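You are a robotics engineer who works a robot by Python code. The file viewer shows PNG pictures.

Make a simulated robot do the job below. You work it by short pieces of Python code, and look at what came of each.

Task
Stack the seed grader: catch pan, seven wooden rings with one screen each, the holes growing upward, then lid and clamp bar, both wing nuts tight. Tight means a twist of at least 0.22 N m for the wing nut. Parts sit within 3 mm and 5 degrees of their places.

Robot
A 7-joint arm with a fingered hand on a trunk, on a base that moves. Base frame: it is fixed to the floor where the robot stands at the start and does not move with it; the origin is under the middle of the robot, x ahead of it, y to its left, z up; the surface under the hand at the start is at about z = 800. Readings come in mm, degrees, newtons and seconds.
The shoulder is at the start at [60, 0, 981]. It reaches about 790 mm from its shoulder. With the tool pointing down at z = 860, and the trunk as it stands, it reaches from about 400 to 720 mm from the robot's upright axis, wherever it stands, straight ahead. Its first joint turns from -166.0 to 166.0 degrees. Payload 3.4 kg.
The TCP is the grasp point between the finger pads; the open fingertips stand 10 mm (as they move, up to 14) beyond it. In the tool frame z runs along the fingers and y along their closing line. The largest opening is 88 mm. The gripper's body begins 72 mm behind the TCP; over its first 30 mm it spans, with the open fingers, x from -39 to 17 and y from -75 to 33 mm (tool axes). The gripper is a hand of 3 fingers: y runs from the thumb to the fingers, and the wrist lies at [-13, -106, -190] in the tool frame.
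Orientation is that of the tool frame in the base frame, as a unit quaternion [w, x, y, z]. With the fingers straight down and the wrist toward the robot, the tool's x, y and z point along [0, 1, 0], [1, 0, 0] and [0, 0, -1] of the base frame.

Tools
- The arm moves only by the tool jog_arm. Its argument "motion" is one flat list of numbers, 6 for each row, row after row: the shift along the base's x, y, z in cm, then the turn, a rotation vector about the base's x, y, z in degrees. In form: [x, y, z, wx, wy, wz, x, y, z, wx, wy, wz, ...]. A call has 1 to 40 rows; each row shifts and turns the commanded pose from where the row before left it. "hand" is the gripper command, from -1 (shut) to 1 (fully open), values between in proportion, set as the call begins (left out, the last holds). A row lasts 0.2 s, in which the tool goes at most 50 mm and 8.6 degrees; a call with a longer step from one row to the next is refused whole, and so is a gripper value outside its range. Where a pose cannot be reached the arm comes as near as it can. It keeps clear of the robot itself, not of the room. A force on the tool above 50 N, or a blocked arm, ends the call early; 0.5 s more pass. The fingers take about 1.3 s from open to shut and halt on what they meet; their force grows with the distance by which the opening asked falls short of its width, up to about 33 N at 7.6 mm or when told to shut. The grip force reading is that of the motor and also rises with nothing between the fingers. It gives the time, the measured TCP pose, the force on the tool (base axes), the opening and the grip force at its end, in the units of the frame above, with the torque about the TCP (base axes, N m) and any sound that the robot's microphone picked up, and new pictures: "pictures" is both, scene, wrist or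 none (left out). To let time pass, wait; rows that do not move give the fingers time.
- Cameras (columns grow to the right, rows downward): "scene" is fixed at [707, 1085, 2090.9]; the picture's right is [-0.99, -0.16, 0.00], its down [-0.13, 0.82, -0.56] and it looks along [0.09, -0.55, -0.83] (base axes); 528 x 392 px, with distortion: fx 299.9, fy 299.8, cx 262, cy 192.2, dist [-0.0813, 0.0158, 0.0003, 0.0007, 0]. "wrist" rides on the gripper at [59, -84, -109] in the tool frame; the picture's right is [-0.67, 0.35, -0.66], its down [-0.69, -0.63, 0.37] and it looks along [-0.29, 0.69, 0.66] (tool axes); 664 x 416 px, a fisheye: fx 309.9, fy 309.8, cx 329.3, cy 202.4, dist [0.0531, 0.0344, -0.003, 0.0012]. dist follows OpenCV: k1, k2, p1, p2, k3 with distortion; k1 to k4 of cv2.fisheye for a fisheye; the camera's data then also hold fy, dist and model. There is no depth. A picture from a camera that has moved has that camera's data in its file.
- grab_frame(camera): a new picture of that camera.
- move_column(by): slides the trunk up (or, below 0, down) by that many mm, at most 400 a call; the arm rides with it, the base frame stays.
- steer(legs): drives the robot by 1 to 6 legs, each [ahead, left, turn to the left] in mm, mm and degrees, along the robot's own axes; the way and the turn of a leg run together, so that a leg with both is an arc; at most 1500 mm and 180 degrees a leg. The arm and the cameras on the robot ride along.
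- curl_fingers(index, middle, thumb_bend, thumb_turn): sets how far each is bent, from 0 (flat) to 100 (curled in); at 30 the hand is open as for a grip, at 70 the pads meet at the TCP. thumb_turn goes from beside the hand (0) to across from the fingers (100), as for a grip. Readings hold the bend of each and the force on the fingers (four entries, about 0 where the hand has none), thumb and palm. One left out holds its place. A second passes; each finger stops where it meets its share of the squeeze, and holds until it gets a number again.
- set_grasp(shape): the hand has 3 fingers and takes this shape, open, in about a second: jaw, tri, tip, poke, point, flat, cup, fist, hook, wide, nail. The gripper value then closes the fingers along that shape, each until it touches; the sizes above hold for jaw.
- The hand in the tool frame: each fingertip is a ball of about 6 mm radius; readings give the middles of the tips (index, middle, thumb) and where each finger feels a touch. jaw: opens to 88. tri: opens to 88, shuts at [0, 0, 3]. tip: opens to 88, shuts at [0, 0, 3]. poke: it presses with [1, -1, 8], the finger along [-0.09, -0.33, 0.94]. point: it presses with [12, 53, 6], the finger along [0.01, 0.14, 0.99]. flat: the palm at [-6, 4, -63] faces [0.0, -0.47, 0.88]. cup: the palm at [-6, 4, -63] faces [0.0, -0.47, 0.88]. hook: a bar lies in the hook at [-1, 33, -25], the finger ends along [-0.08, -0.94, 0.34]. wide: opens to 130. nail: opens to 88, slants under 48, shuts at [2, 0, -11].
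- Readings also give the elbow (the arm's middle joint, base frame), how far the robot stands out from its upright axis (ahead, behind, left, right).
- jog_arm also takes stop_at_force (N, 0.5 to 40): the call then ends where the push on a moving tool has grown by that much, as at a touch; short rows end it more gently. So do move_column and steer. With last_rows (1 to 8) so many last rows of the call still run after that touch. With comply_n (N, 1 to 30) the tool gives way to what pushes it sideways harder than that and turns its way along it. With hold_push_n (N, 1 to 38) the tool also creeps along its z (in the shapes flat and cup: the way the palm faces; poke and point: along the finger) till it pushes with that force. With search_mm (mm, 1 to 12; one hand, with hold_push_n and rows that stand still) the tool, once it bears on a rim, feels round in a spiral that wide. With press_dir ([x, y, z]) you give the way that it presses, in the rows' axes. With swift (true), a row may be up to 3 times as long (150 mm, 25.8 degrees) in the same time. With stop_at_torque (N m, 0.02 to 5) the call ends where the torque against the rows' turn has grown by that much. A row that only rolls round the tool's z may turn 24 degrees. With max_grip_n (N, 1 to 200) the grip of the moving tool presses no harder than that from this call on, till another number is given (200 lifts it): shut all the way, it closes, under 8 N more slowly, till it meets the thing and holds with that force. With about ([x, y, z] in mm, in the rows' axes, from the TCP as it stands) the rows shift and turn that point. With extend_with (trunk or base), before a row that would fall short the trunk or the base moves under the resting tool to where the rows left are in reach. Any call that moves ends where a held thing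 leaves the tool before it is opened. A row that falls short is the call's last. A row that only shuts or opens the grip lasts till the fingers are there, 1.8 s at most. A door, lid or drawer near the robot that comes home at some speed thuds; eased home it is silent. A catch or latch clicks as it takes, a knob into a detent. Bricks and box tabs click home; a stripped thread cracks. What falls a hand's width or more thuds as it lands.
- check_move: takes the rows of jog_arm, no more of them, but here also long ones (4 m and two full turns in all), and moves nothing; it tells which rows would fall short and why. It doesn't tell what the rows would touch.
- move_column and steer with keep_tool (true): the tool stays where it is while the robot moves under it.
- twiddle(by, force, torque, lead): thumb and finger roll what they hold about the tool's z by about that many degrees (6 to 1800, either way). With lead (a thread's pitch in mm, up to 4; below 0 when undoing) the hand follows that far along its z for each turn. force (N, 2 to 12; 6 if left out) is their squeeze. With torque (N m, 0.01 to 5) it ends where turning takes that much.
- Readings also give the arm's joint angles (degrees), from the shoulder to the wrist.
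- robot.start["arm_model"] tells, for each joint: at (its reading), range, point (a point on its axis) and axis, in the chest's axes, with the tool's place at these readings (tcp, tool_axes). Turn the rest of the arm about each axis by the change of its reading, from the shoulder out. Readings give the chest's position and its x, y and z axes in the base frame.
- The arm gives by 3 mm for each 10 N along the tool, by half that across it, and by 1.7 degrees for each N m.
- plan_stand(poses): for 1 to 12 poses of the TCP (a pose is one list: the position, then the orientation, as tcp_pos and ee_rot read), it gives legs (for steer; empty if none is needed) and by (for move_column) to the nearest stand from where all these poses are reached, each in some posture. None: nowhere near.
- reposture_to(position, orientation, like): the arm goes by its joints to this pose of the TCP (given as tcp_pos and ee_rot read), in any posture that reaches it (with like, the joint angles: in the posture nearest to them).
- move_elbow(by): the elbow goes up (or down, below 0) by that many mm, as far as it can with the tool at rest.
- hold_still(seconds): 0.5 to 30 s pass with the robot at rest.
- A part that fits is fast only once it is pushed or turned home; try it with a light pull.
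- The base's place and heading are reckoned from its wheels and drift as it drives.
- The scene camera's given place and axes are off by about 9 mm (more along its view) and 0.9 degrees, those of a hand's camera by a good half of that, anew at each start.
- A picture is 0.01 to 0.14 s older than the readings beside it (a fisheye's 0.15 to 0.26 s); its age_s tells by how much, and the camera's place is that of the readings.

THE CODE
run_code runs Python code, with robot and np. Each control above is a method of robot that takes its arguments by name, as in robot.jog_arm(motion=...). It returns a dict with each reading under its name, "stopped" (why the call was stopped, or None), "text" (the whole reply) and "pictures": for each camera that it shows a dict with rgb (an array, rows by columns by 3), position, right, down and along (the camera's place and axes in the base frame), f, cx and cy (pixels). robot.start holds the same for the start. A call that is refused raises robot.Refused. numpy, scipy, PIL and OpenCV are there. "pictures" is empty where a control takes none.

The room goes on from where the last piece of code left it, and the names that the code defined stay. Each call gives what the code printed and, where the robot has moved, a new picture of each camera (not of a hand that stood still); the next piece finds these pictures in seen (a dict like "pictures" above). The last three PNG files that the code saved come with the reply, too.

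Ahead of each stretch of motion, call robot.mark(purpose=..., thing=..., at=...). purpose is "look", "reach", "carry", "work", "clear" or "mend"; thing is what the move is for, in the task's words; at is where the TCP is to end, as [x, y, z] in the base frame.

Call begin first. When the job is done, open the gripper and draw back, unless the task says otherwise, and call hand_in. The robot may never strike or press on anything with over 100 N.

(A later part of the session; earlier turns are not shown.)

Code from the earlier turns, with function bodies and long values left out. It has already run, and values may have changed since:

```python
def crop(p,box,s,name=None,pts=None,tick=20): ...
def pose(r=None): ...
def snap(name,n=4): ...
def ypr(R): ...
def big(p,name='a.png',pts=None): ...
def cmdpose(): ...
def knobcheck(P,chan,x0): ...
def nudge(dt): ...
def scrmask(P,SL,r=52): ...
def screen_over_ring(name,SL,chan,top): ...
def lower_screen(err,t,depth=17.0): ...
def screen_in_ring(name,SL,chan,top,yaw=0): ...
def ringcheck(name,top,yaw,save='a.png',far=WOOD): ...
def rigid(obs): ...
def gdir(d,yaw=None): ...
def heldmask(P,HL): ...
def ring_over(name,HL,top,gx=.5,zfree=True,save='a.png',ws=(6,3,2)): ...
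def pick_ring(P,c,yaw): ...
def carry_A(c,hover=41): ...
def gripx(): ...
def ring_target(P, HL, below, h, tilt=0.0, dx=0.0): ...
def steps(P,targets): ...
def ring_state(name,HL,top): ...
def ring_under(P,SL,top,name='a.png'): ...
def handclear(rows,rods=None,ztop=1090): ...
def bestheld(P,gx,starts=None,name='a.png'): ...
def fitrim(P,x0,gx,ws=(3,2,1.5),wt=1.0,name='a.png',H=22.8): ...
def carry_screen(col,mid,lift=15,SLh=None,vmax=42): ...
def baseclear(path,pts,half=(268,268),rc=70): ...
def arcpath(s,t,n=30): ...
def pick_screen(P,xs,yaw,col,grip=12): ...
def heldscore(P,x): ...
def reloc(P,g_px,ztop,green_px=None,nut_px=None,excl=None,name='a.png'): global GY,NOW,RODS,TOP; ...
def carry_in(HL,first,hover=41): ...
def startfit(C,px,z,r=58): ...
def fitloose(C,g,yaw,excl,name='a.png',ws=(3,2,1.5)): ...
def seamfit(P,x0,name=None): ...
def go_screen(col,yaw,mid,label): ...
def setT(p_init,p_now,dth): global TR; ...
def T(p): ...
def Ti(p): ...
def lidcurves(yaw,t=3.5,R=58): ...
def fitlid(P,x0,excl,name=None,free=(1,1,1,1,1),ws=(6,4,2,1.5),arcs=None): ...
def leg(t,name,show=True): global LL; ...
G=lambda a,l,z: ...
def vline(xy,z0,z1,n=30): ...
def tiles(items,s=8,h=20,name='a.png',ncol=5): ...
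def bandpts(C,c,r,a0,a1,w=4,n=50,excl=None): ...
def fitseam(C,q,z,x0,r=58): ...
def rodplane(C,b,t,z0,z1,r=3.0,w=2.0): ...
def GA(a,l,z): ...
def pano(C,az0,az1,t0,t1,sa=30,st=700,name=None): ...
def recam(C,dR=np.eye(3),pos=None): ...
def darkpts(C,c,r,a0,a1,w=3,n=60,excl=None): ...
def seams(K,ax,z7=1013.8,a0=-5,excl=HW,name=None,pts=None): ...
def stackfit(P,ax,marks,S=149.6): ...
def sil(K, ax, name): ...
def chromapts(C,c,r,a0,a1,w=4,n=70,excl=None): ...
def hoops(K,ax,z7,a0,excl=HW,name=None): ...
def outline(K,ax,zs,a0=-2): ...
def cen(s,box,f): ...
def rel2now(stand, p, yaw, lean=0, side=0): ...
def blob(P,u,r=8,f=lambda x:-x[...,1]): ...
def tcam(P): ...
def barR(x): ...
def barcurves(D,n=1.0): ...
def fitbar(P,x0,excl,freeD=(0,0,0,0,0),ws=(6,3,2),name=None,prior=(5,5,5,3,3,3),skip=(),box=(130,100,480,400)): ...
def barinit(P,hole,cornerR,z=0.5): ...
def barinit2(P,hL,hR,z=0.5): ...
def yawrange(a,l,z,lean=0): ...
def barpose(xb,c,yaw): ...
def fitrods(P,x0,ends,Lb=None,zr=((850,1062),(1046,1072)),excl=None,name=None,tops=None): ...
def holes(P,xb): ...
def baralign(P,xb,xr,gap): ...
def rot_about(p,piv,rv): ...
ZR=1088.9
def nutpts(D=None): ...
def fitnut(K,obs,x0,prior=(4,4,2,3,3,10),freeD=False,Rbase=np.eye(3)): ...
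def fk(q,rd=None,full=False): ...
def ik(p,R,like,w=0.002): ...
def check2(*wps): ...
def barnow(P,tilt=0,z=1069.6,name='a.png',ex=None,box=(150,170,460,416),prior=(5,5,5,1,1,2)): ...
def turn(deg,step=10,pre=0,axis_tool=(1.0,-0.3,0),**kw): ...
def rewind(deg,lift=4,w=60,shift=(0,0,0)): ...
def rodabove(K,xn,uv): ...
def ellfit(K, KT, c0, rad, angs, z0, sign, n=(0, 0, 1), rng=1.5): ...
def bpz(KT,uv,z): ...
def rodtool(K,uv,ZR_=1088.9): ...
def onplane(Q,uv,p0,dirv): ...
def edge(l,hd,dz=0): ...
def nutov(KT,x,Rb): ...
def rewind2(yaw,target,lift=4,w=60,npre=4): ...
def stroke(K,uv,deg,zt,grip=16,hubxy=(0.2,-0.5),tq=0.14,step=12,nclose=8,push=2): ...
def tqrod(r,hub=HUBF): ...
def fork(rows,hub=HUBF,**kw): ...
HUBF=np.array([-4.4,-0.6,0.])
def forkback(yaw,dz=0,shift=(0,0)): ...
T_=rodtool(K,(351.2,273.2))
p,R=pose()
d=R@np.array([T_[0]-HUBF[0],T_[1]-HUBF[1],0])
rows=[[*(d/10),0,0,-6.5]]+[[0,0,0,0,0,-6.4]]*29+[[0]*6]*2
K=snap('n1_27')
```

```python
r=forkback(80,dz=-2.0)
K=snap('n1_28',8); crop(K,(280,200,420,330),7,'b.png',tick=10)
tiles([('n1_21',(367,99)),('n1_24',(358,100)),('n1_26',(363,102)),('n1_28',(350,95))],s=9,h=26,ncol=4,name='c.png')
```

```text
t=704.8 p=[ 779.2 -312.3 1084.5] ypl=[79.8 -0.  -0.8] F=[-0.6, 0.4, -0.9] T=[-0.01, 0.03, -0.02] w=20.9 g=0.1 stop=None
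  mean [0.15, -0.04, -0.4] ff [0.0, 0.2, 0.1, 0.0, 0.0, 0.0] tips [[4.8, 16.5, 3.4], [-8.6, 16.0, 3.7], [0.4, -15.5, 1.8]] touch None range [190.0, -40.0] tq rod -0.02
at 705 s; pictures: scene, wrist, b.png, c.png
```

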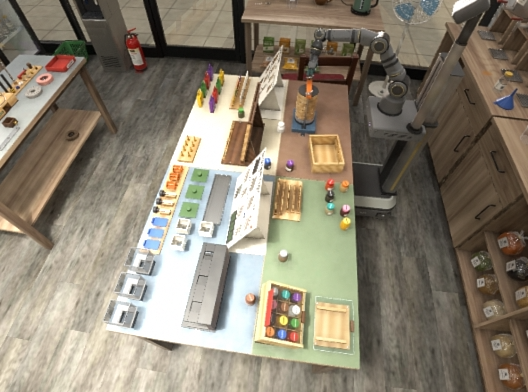

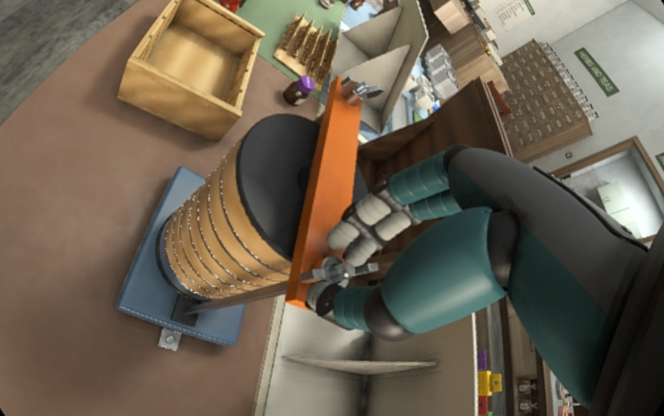

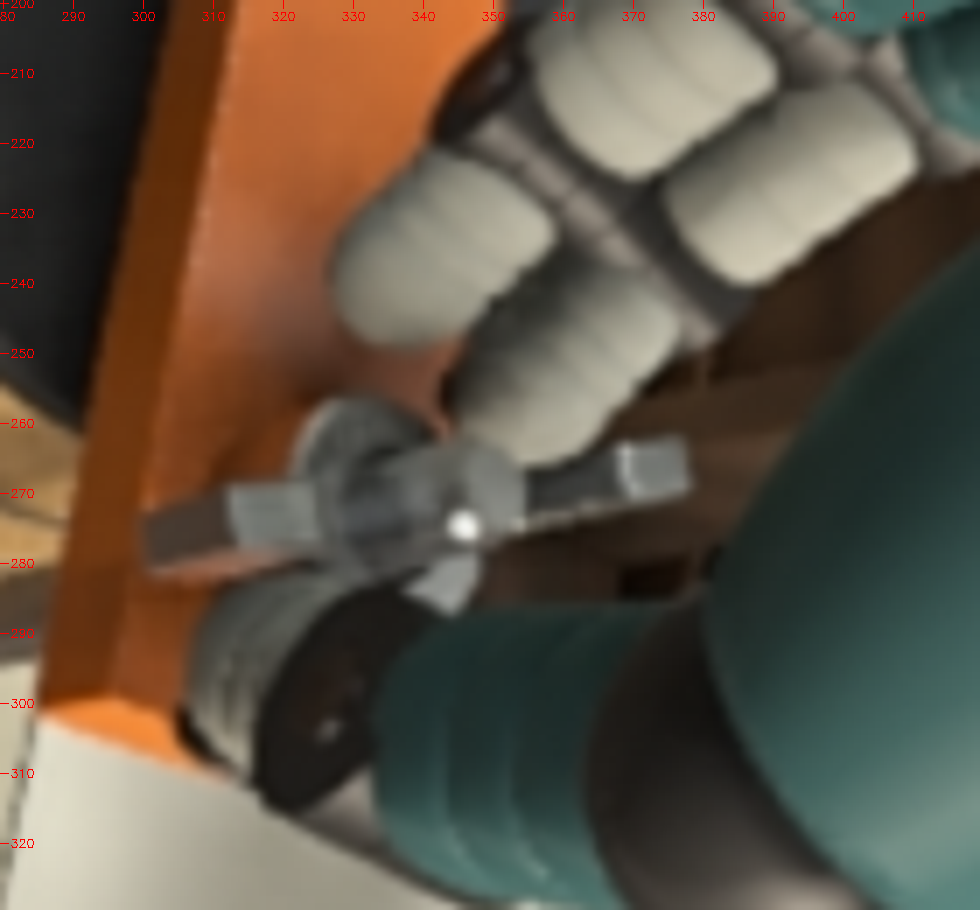

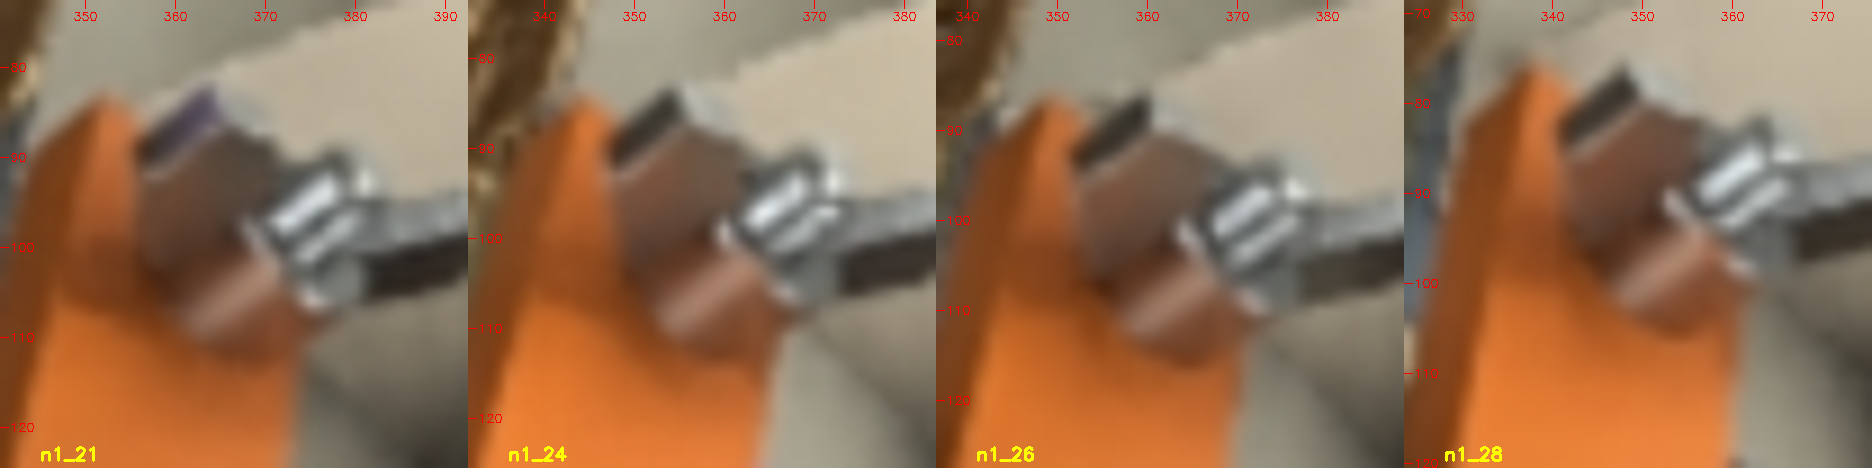

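```python
T_=rodtool(K,(350.0,268.8)); p,R=pose()
d=R@np.array([T_[0]-HUBF[0],T_[1]-HUBF[1],0]); d[2]=1082.8-p[2]; d[:2]*=0.5; print(d)
rows=[[*(d/10),0,0,-4]]+[[0,0,0,0,0,-5.1]]*36+[[0]*6]*2
r=fork(rows,hub=HUBF,stop_at_torque=0.15)
K=snap('n1_29'); crop(K,(290,200,430,330),7,'b.png',tick=10)
```

```text
rod top tool [-4.7  1.4 -4.4] base [ 784.  -311.7 1089. ]
[ 0.3  1.  -1.7]
t=713.6 p=[ 789.2 -313.  1080.8] ypl=[-100.3    0.    -0.5] F=[0.7, -2.0, -0.5] T=[0.01, 0.0, 0.19] w=20.8 g=0.0 stop=stopped in row 37: the torque grew by the amount asked; the commanded pose is now the measured one
  mean None ff [0.0, 6.9, 0.1, 0.0, 4.8, 0.0] tips [[4.8, 16.5, 3.4], [-9.3, 16.0, 3.9], [-0.7, -17.2, 1.8]] touch [None, [-12.3, 13.6, 4.0], [2.9, -15.3, 1.7]] range [10.0, -210.0] tq rod 0.182
   stopped in row 37: the torque grew by the amount asked; the commanded pose is now the measured one
at 714 s; pictures: scene, wrist, b.png
```

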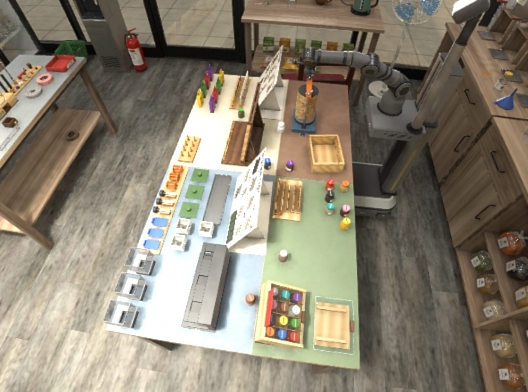

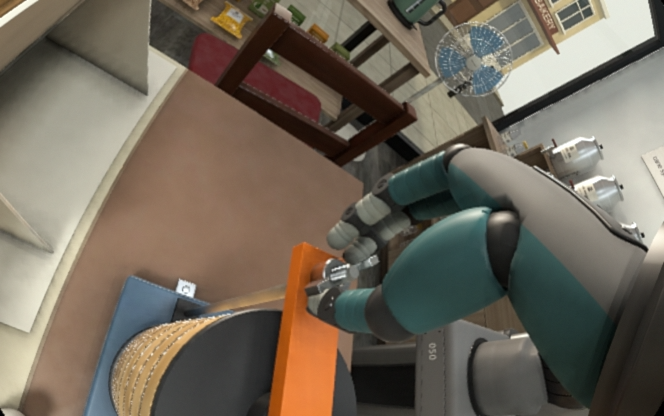

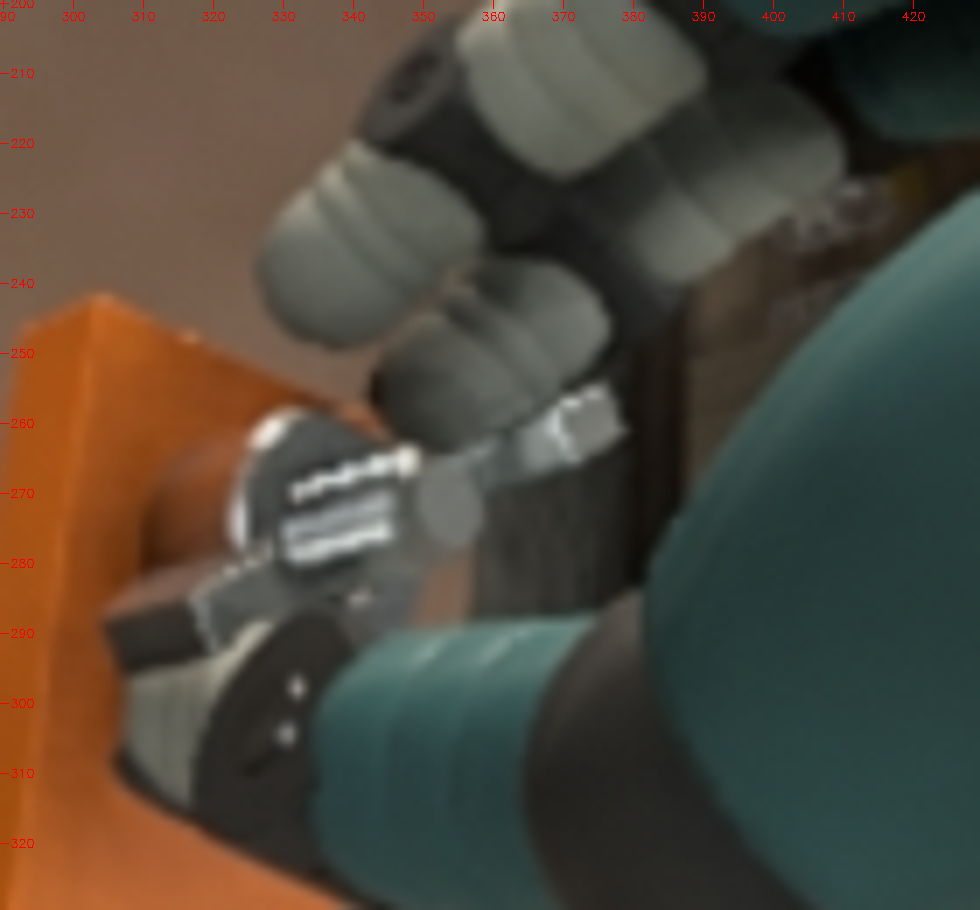

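```python
r=fork([[0,0,0,0,0,-2.5]]*4+[[0]*6]*3,hub=HUBF,stop_at_torque=0.16)
K=snap('n1_30'); crop(K,(290,200,430,330),7,'b.png',tick=10)
print([robot.grab_frame(camera='wrist').get('torque') for i in range(6)])
```

```text
t=714.9 p=[ 789.8 -313.6 1081. ] ypl=[-106.6    0.1   -0.2] F=[2.5, -2.7, -0.6] T=[0.01, -0.03, 0.42] w=21.2 g=0.1 stop=stopped in row 4: the torque grew by the amount asked; the commanded pose is now the measured one
  mean None ff [0.0, 14.3, 0.0, 0.0, 10.5, 0.1] tips [[4.8, 16.5, 3.4], [-9.0, 17.1, 3.5], [-2.2, -17.6, 2.0]] touch [None, [-12.2, 15.9, 3.9], [0.9, -15.8, 2.2]] range [0.0, -220.0] tq rod 0.412
   stopped in row 4: the torque grew by the amount asked; the commanded pose is now the measured one
[None, None, None, None, None, None]
at 715 s; pictures: scene, wrist, b.png
```

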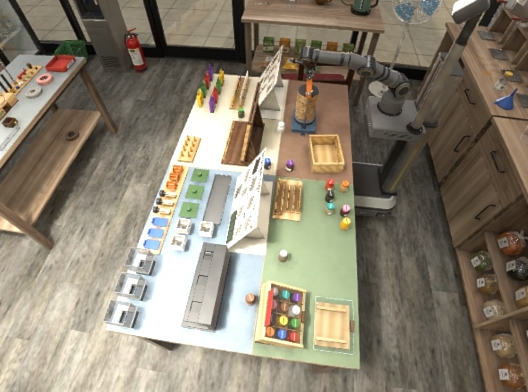

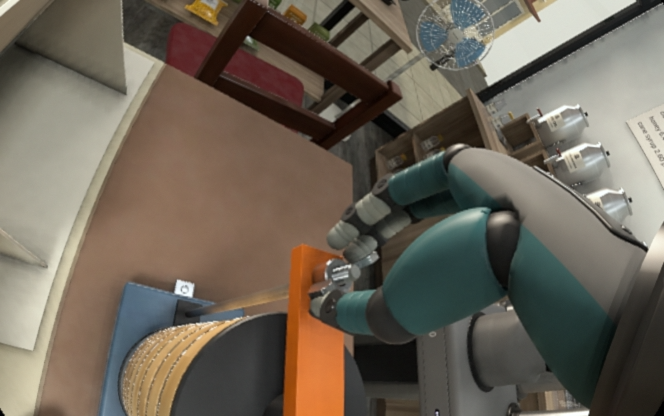

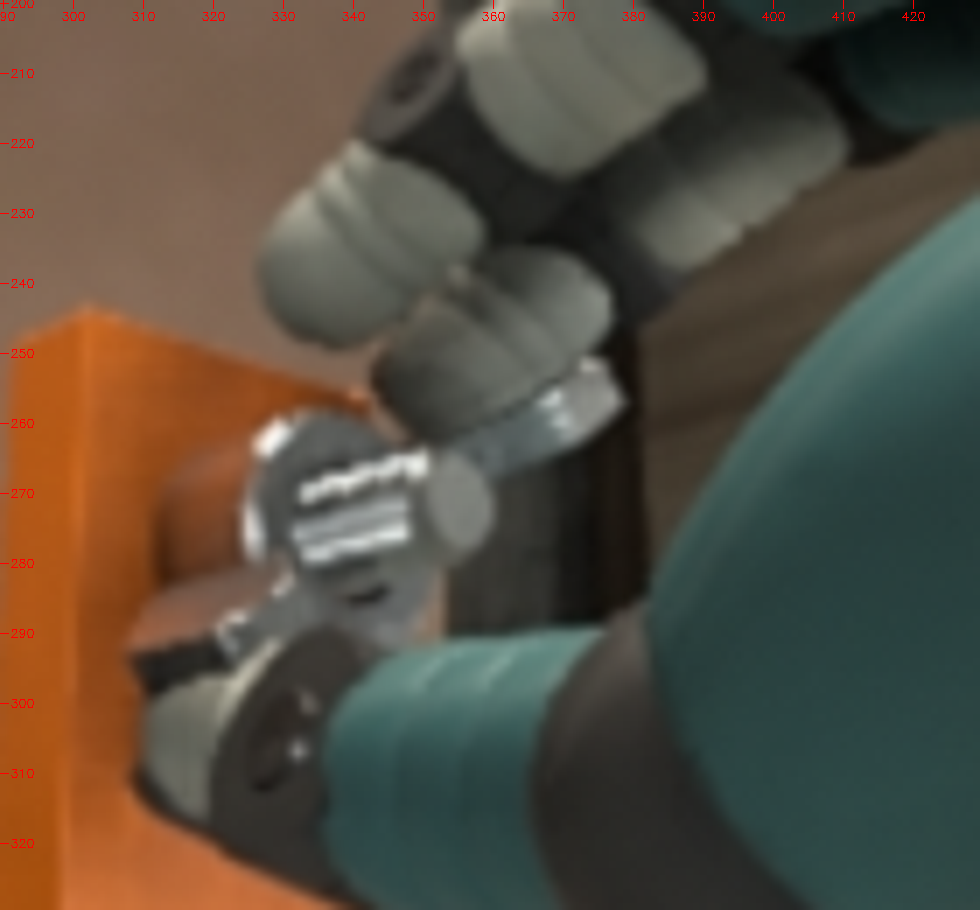

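```python
LR=np.array([764.8,-165.8,ZR])
p,R=cmdpose(); y0=ypr(R)[0]; YL=97
hub0=p+R@HUBF; dxy=(LR-hub0)[:2]/10
tot=(YL-y0)%360
rows=[[0,0,0,0,0,6],[0,0,1.1,0,0,8],[0,0,1.2,0,0,8]]
for f in (0.14,0.25,0.25,0.24,0.12): rows.append([dxy[0]*f,dxy[1]*f,0,0,0,8])
rem=tot-62; rows+=[[0,0,0,0,0,rem/7]]*7+[[0]*6]*2
print(robot.check_move(motion=[float(v) for v in np.ravel(rows+[[0,0,-2,0,0,0]]+[[0,0,0,0,0,-10]]*20)])['text'])
robot.mark(purpose="reach",thing="wing nut",at=[760.4,-166.0,1084.0])
r=fork(rows,hub=HUBF)
K=snap('n2_a',6); big(K,'a.png'); crop(K,(270,220,410,350),7,'b.png',tick=10); print(r['joint angles'])
```

```text
would fall short: row 38 (row 38: joint 6 at its end (1 is at the shoulder); short by 3.0 mm and 12.0 degrees; no clear posture reaches the last pose from here; it does with the base 100.0 mm ahead and 0.0 to the left; it does with the tool turned by [16.0, -26.0, 0.0] degrees about the base axes; with extend_with the robot looks for a place from which the rows are in reach)
fingertips at the last pose, as now bent (base frame): [[770.0, -184.0, 1081.0], [756.0, -182.0, 1080.0], [770.0, -149.0, 1082.0]]
t=718.6 p=[ 757.7 -164.6 1103.7] ypl=[96.2  0.2 -0.6] F=[0.7, 0.9, -0.1] T=[-0.02, 0.0, 0.03] w=20.5 g=0.0 stop=None
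  mean [-1.22, -0.15, 0.76] ff [0.0, 0.0, 0.1, 0.0, 0.1, 0.0] tips [[4.8, 16.5, 3.4], [-8.7, 15.8, 3.6], [-0.2, -16.9, 2.3]] touch None range [180.0, -20.0] tq rod 0.03
   
[6.7, 37.1, 14.0, 59.2, 28.9, 80.3, -87.2]
at 719 s; pictures: scene, wrist, a.png, b.png
```

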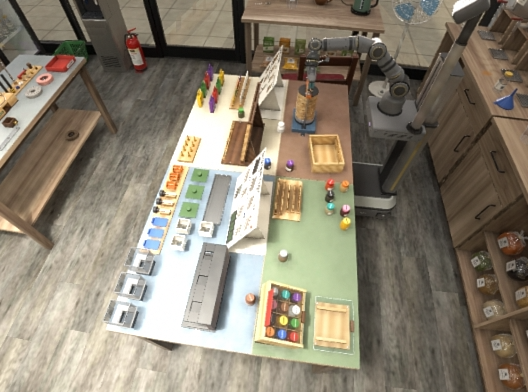

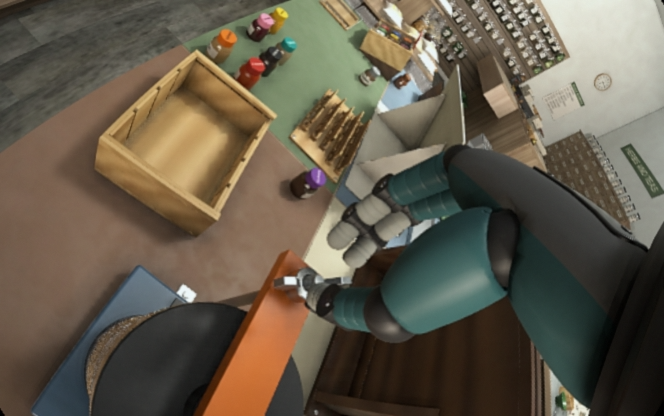

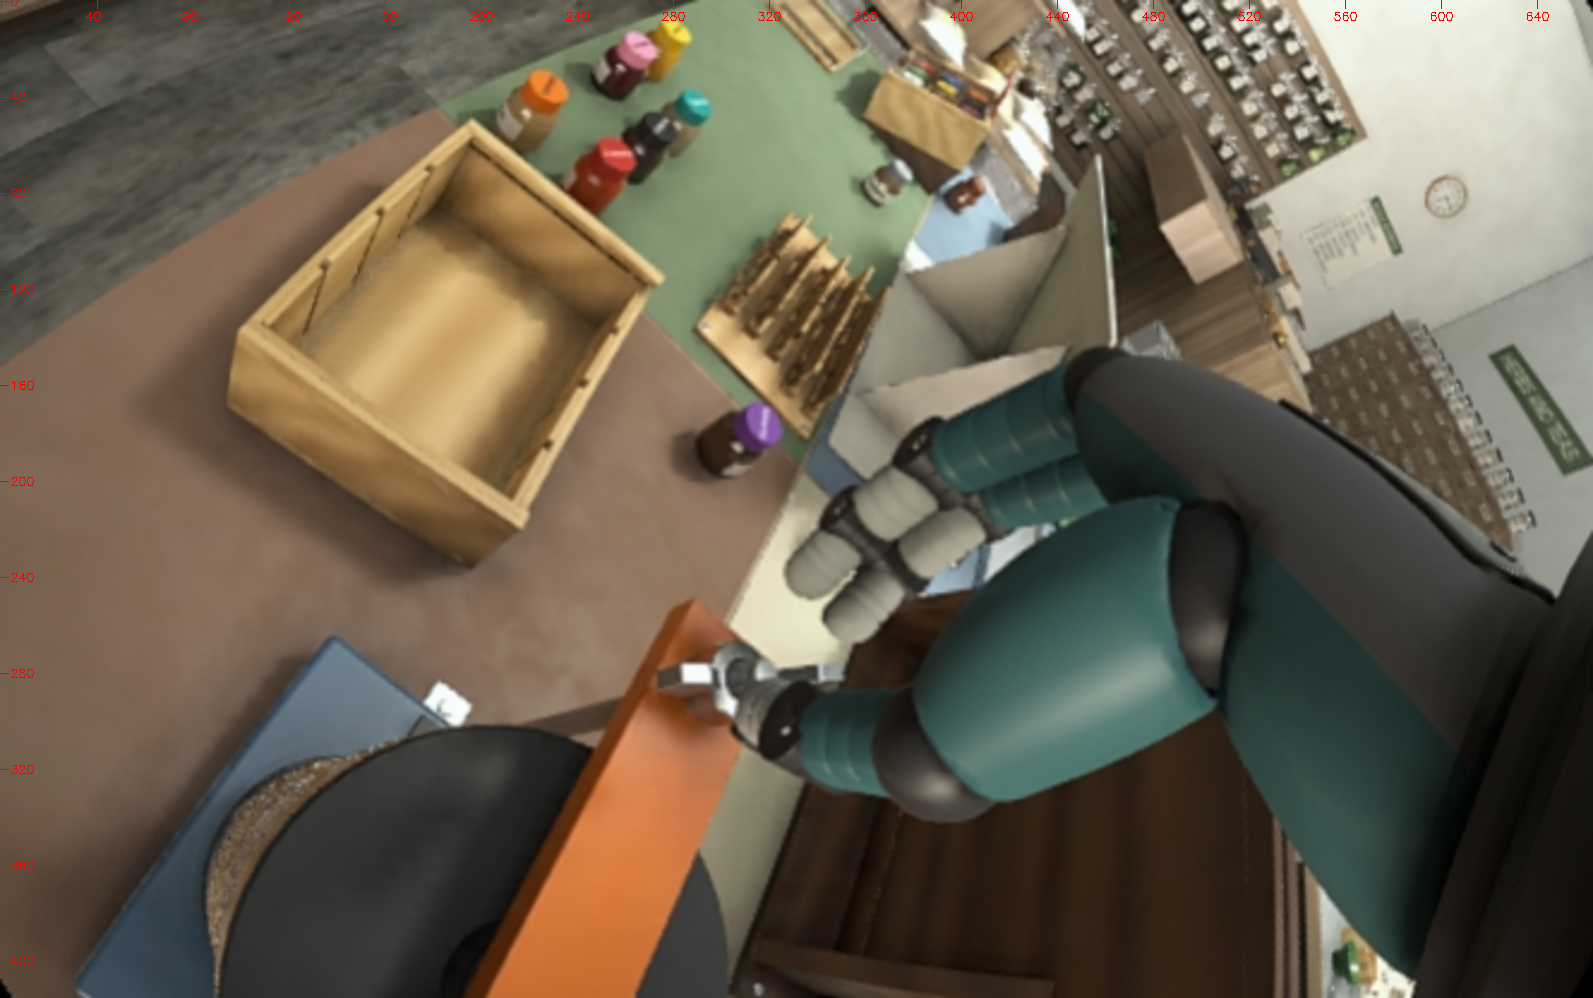

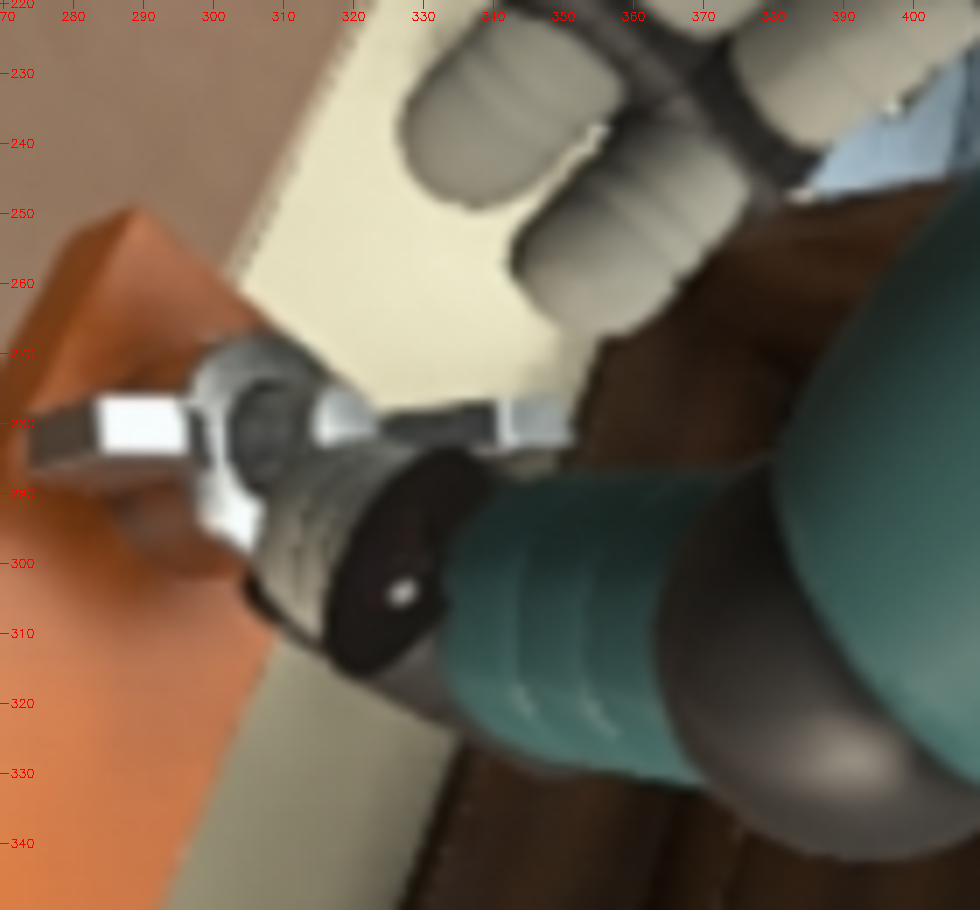

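```python
T_=rodtool(K,(318.6,279.8)); p,R=pose()
d=R@np.array([T_[0]-HUBF[0],T_[1]-HUBF[1],0]); d[2]=1084.5-p[2]; print(d)
robot.mark(purpose="work",thing="wing nut",at=[float(v) for v in p+d])
rows=[[d[0]/10,d[1]/10,d[2]/10*.3,0,0,3],[0,0,d[2]/10*.45,0,0,0],[0,0,d[2]/10*.25,0,0,0],[0]*6]
r=fork(rows,hub=HUBF,stop_at_force=4)
if not r['stopped']:
    r=fork([[0,0,0,0,0,-5.5]]*34+[[0]*6]*2,hub=HUBF,stop_at_torque=0.15)
K=snap('n2_b'); crop(K,(290,200,430,330),7,'b.png',tick=10)
```

```text
rod top tool [-3.  -1.9 14.8] base [ 761.1 -166.1 1088.9]
[ -1.2  -1.4 -19.2]
t=719.9 p=[ 758.9 -167.7 1084.9] ypl=[99.3  0.2 -0.6] F=[0.5, 0.5, 0.2] T=[0.02, 0.02, 0.03] w=20.5 g=0.0 stop=None
  mean None ff [0.1, 0.0, 0.0, 0.0, 0.0, 0.0] tips [[4.8, 16.5, 3.4], [-8.7, 15.8, 3.6], [-0.2, -16.9, 2.3]] touch None range [190.0, -20.0] tq rod 0.028
   
t=729.6 p=[ 768.4 -166.5 1085.5] ypl=[-87.4   0.3  -0.5] F=[1.4, -0.5, 0.6] T=[-0.01, 0.02, 0.12] w=19.8 g=0.2 stop=None
  mean [-0.18, -0.48, 0.04] ff [0.0, 4.2, 0.0, 0.0, 3.0, 0.0] tips [[5.1, 15.8, 3.7], [-9.1, 17.9, 4.5], [-2.5, -17.9, 2.6]] touch [None, [-13.8, 15.5, 4.2], [0.8, -15.1, 3.6]] range [0.0, -200.0] tq rod 0.118
at 730 s; pictures: scene, wrist, b.png
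```

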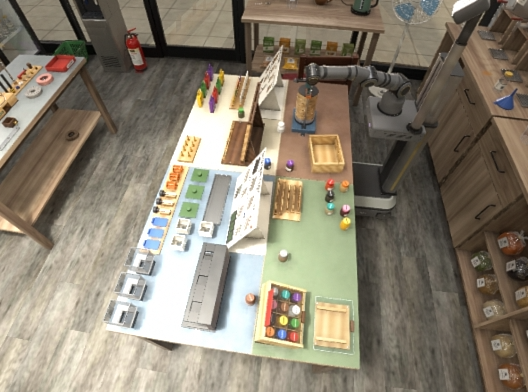

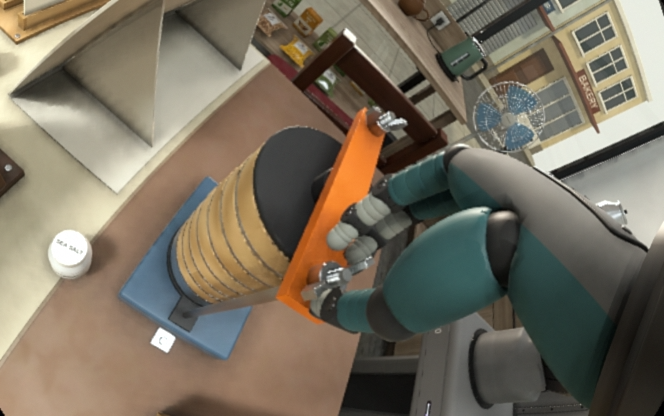

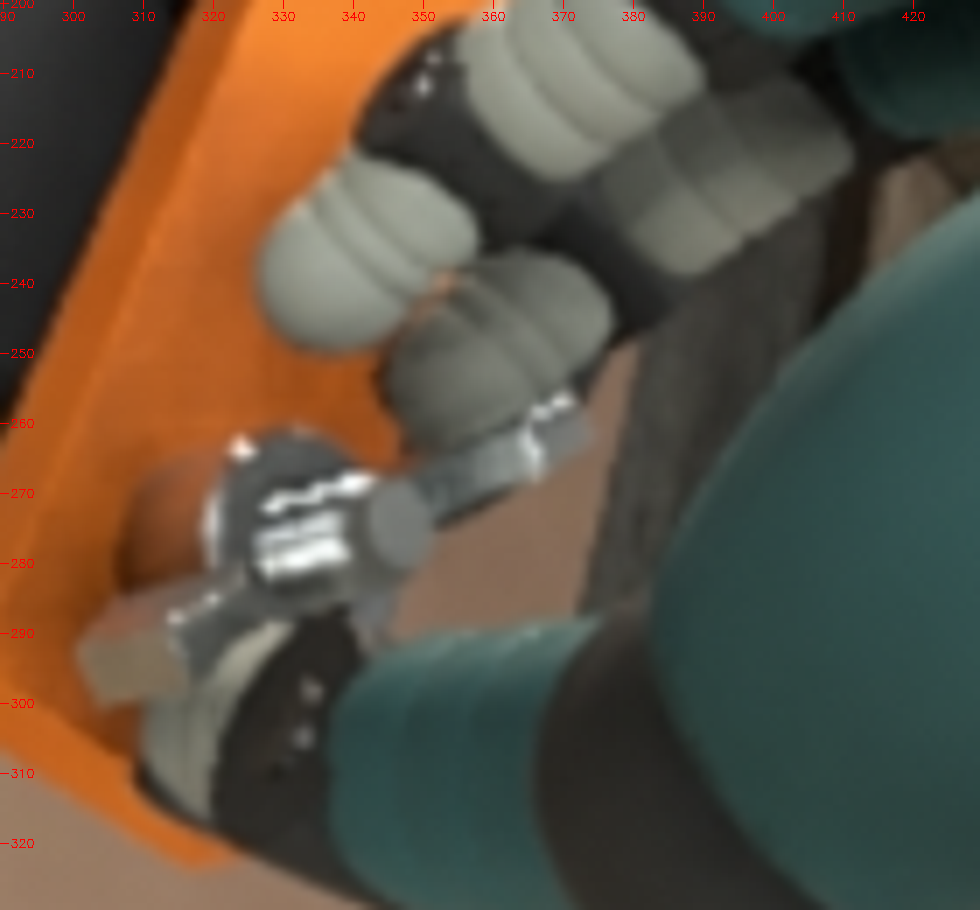

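```python
r=forkback(108,dz=-1.5)
K=snap('n2_c',6); crop(K,(280,200,420,330),7,'b.png',tick=10); print(r['joint angles'])
tiles([('n2_b',(385,122))],s=12,h=30,ncol=1,name='c.png')
```

```text
t=733.1 p=[ 760.  -169.2 1083.7] ypl=[107.9  -0.1  -0.2] F=[-0.2, 1.1, 0.3] T=[-0.03, -0.01, 0.0] w=19.9 g=0.0 stop=None
  mean [-0.14, -0.1, -0.14] ff [0.0, 0.3, 0.0, 0.1, 0.0, 0.1] tips [[5.1, 15.8, 3.7], [-9.5, 15.7, 2.8], [-0.1, -15.7, 2.5]] touch [None, [-13.2, 13.1, 2.7], None] range [200.0, -10.0] tq rod 0.0
   
[4.4, 44.2, 11.7, 51.2, 28.8, 88.5, -96.4]
at 733 s; pictures: scene, wrist, b.png, c.png
```

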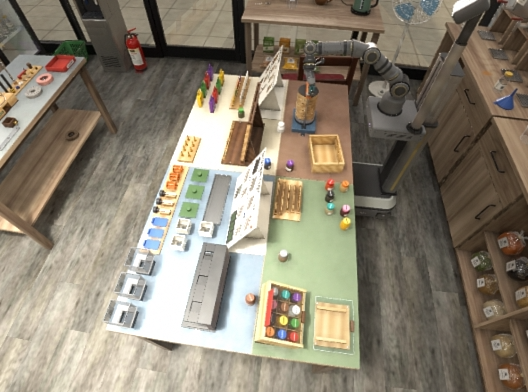

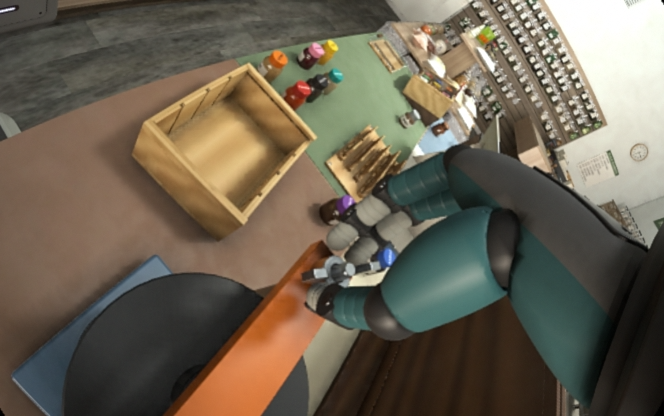

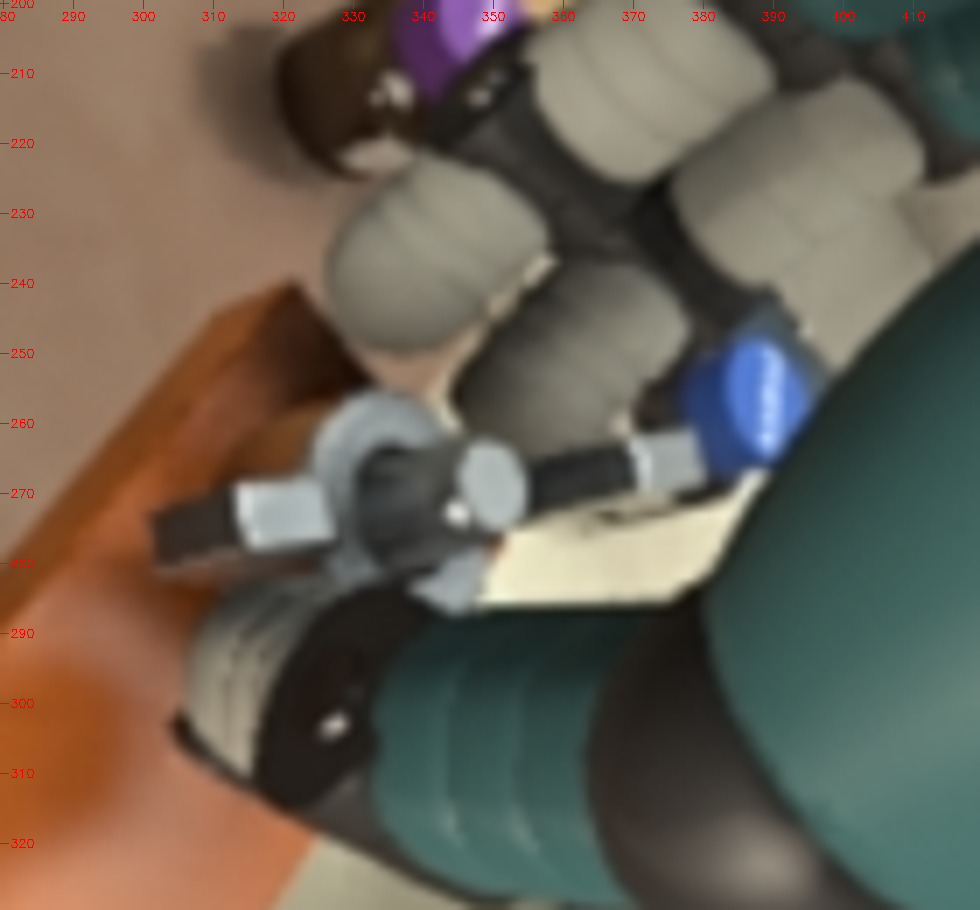

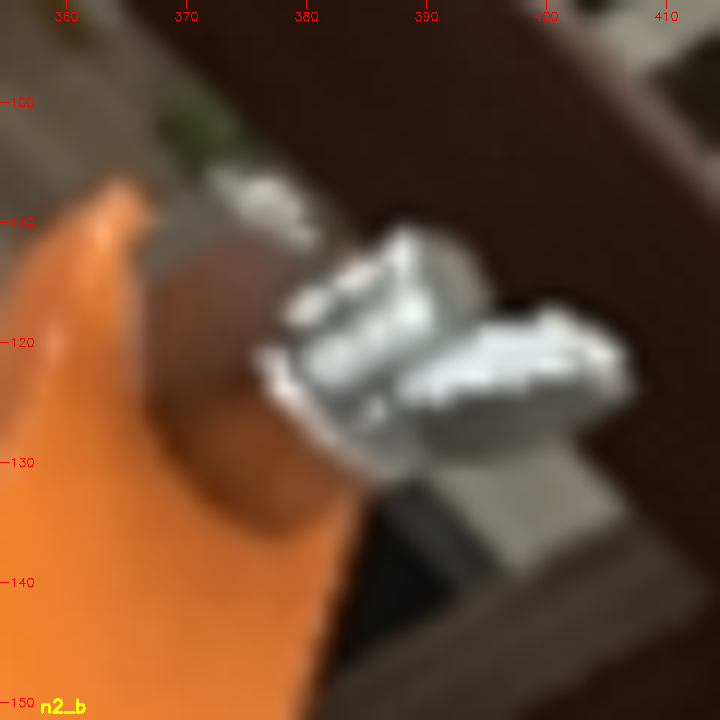

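```python
T_=rodtool(K,(350.0,268.8)); p,R=pose()
d=R@np.array([T_[0]-HUBF[0],T_[1]-HUBF[1],0]); d[2]=1083.2-p[2]; d[:2]*=0.5; print(d)
tq=0
for i in range(3):
    rows=[[0,0,0,0,0,-5]]*13
    if i==0: rows=[[*(d/10),0,0,-5]]+rows[1:]
    r=fork(rows,hub=HUBF,stop_at_torque=max(0.1,0.24-tq)); tq=max(0,tqrod(r))
    if r['stopped']: break
K=snap('n2_d'); crop(K,(290,200,430,330),7,'b.png',tick=10)
```

```text
rod top tool [-4.1  0.8 -5.2] base [ 763.7 -167.2 1088.9]
[-0.3  0.6 -0.5]
t=737.2 p=[ 760.3 -162.3 1083.4] ypl=[42.9  0.1 -0.6] F=[0.9, 0.6, -1.5] T=[-0.01, 0.0, 0.17] w=19.6 g=0.0 stop=None
  mean None ff [0.1, 4.0, 0.1, 0.0, 4.3, 0.0] tips [[5.1, 15.8, 3.7], [-8.2, 15.2, 3.7], [1.0, -16.7, 3.5]] touch [None, [-12.5, 13.9, 4.2], [3.5, -14.4, 2.4]] range [130.0, -80.0] tq rod 0.165
   
t=740.4 p=[ 764.9 -162.7 1083.2] ypl=[-22.    0.2  -0.1] F=[1.0, 2.9, 0.9] T=[0.02, 0.02, 0.11] w=18.4 g=0.1 stop=None
  mean None ff [0.1, 4.2, 0.1, 0.0, 2.5, 0.1] tips [[5.1, 15.8, 3.7], [-9.6, 14.1, 2.7], [1.1, -16.3, 2.7]] touch [None, [-13.5, 13.4, 3.3], [4.1, -12.2, 2.6]] range [60.0, -140.0] tq rod 0.112
   
t=743.7 p=[ 766.6 -165.6 1083.2] ypl=[-87.   -0.1  -0.2] F=[1.3, -1.1, -0.2] T=[0.01, -0.03, 0.17] w=19.0 g=0.1 stop=None
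  mean None ff [0.0, 6.2, 0.0, 0.0, 4.0, 0.1] tips [[5.1, 15.8, 3.7], [-10.4, 17.0, 4.4], [0.1, -17.7, 3.7]] touch [None, [-11.7, 14.0, 3.5], [4.3, -14.1, 3.0]] range [0.0, -200.0] tq rod 0.165
at 744 s; pictures: scene, wrist, b.png
```

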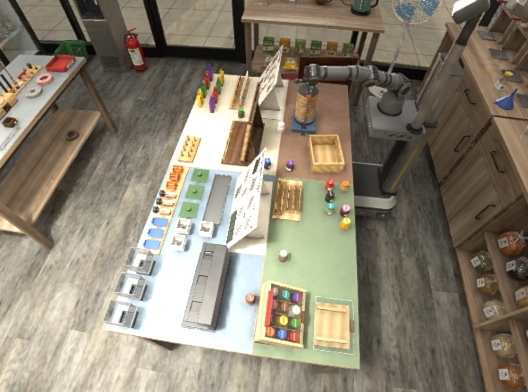

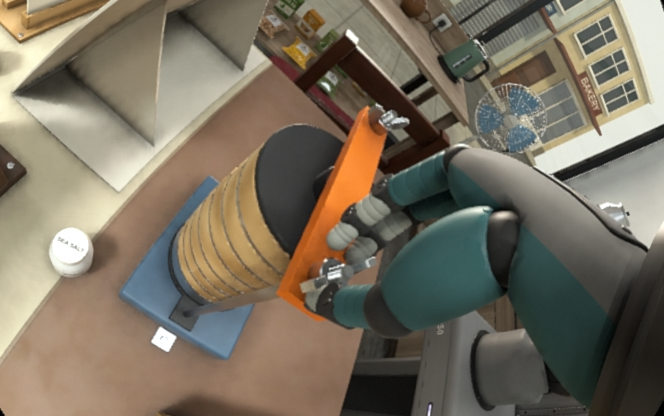

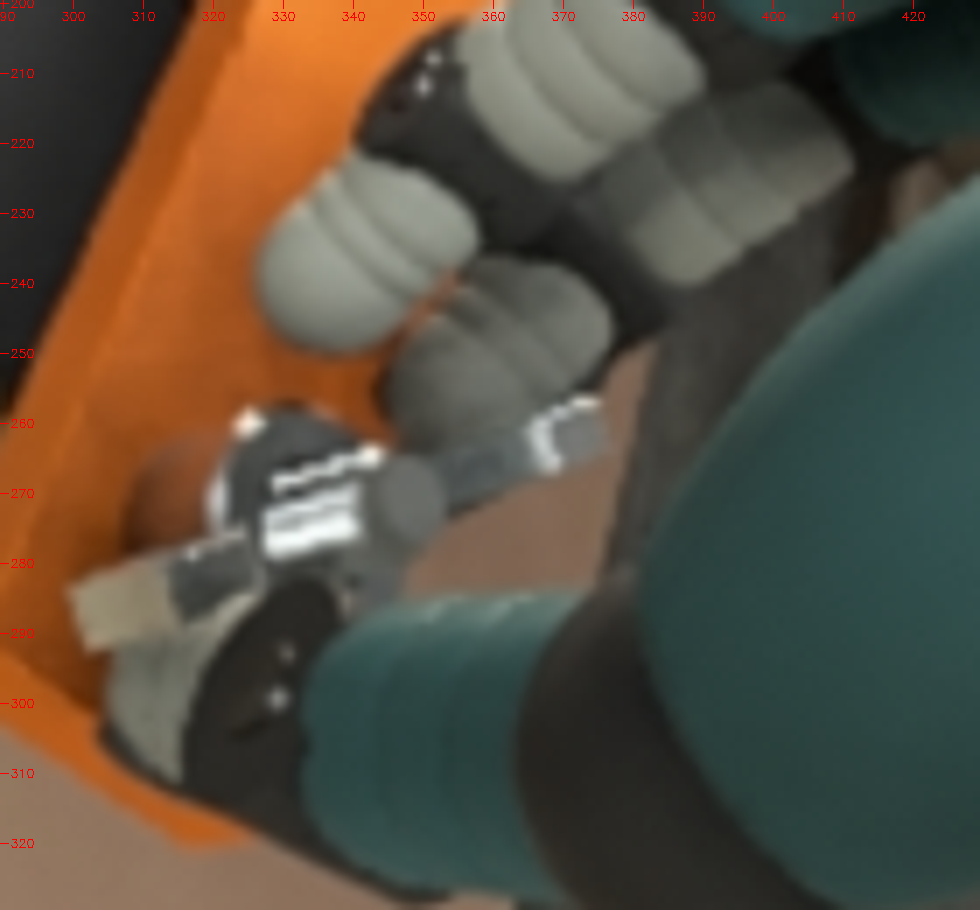

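```python
r=forkback(106,dz=-0.5)
K=snap('n2_e',6); crop(K,(280,200,420,330),7,'b.png',tick=10); print(r['joint angles'])
tiles([('n1_29',(342,275)),('n1_30',(342,275))],s=10,h=45,ncol=2,name='c.png')
```

```text
t=747.2 p=[ 758.3 -166.1 1082.5] ypl=[106.   -0.   -0.2] F=[0.7, -0.3, 1.0] T=[-0.01, 0.01, 0.0] w=21.9 g=0.0 stop=None
  mean [0.04, -0.04, 0.29] ff [0.0, 0.0, 0.1, 0.0, 0.0, 0.0] tips [[5.1, 15.8, 3.7], [-10.0, 15.9, 2.6], [-0.1, -17.2, 2.6]] touch None range [200.0, -20.0] tq rod 0.0
   
[2.9, 42.5, 8.4, 53.8, 31.3, 86.8, -96.2]
at 747 s; pictures: scene, wrist, b.png, c.png
```

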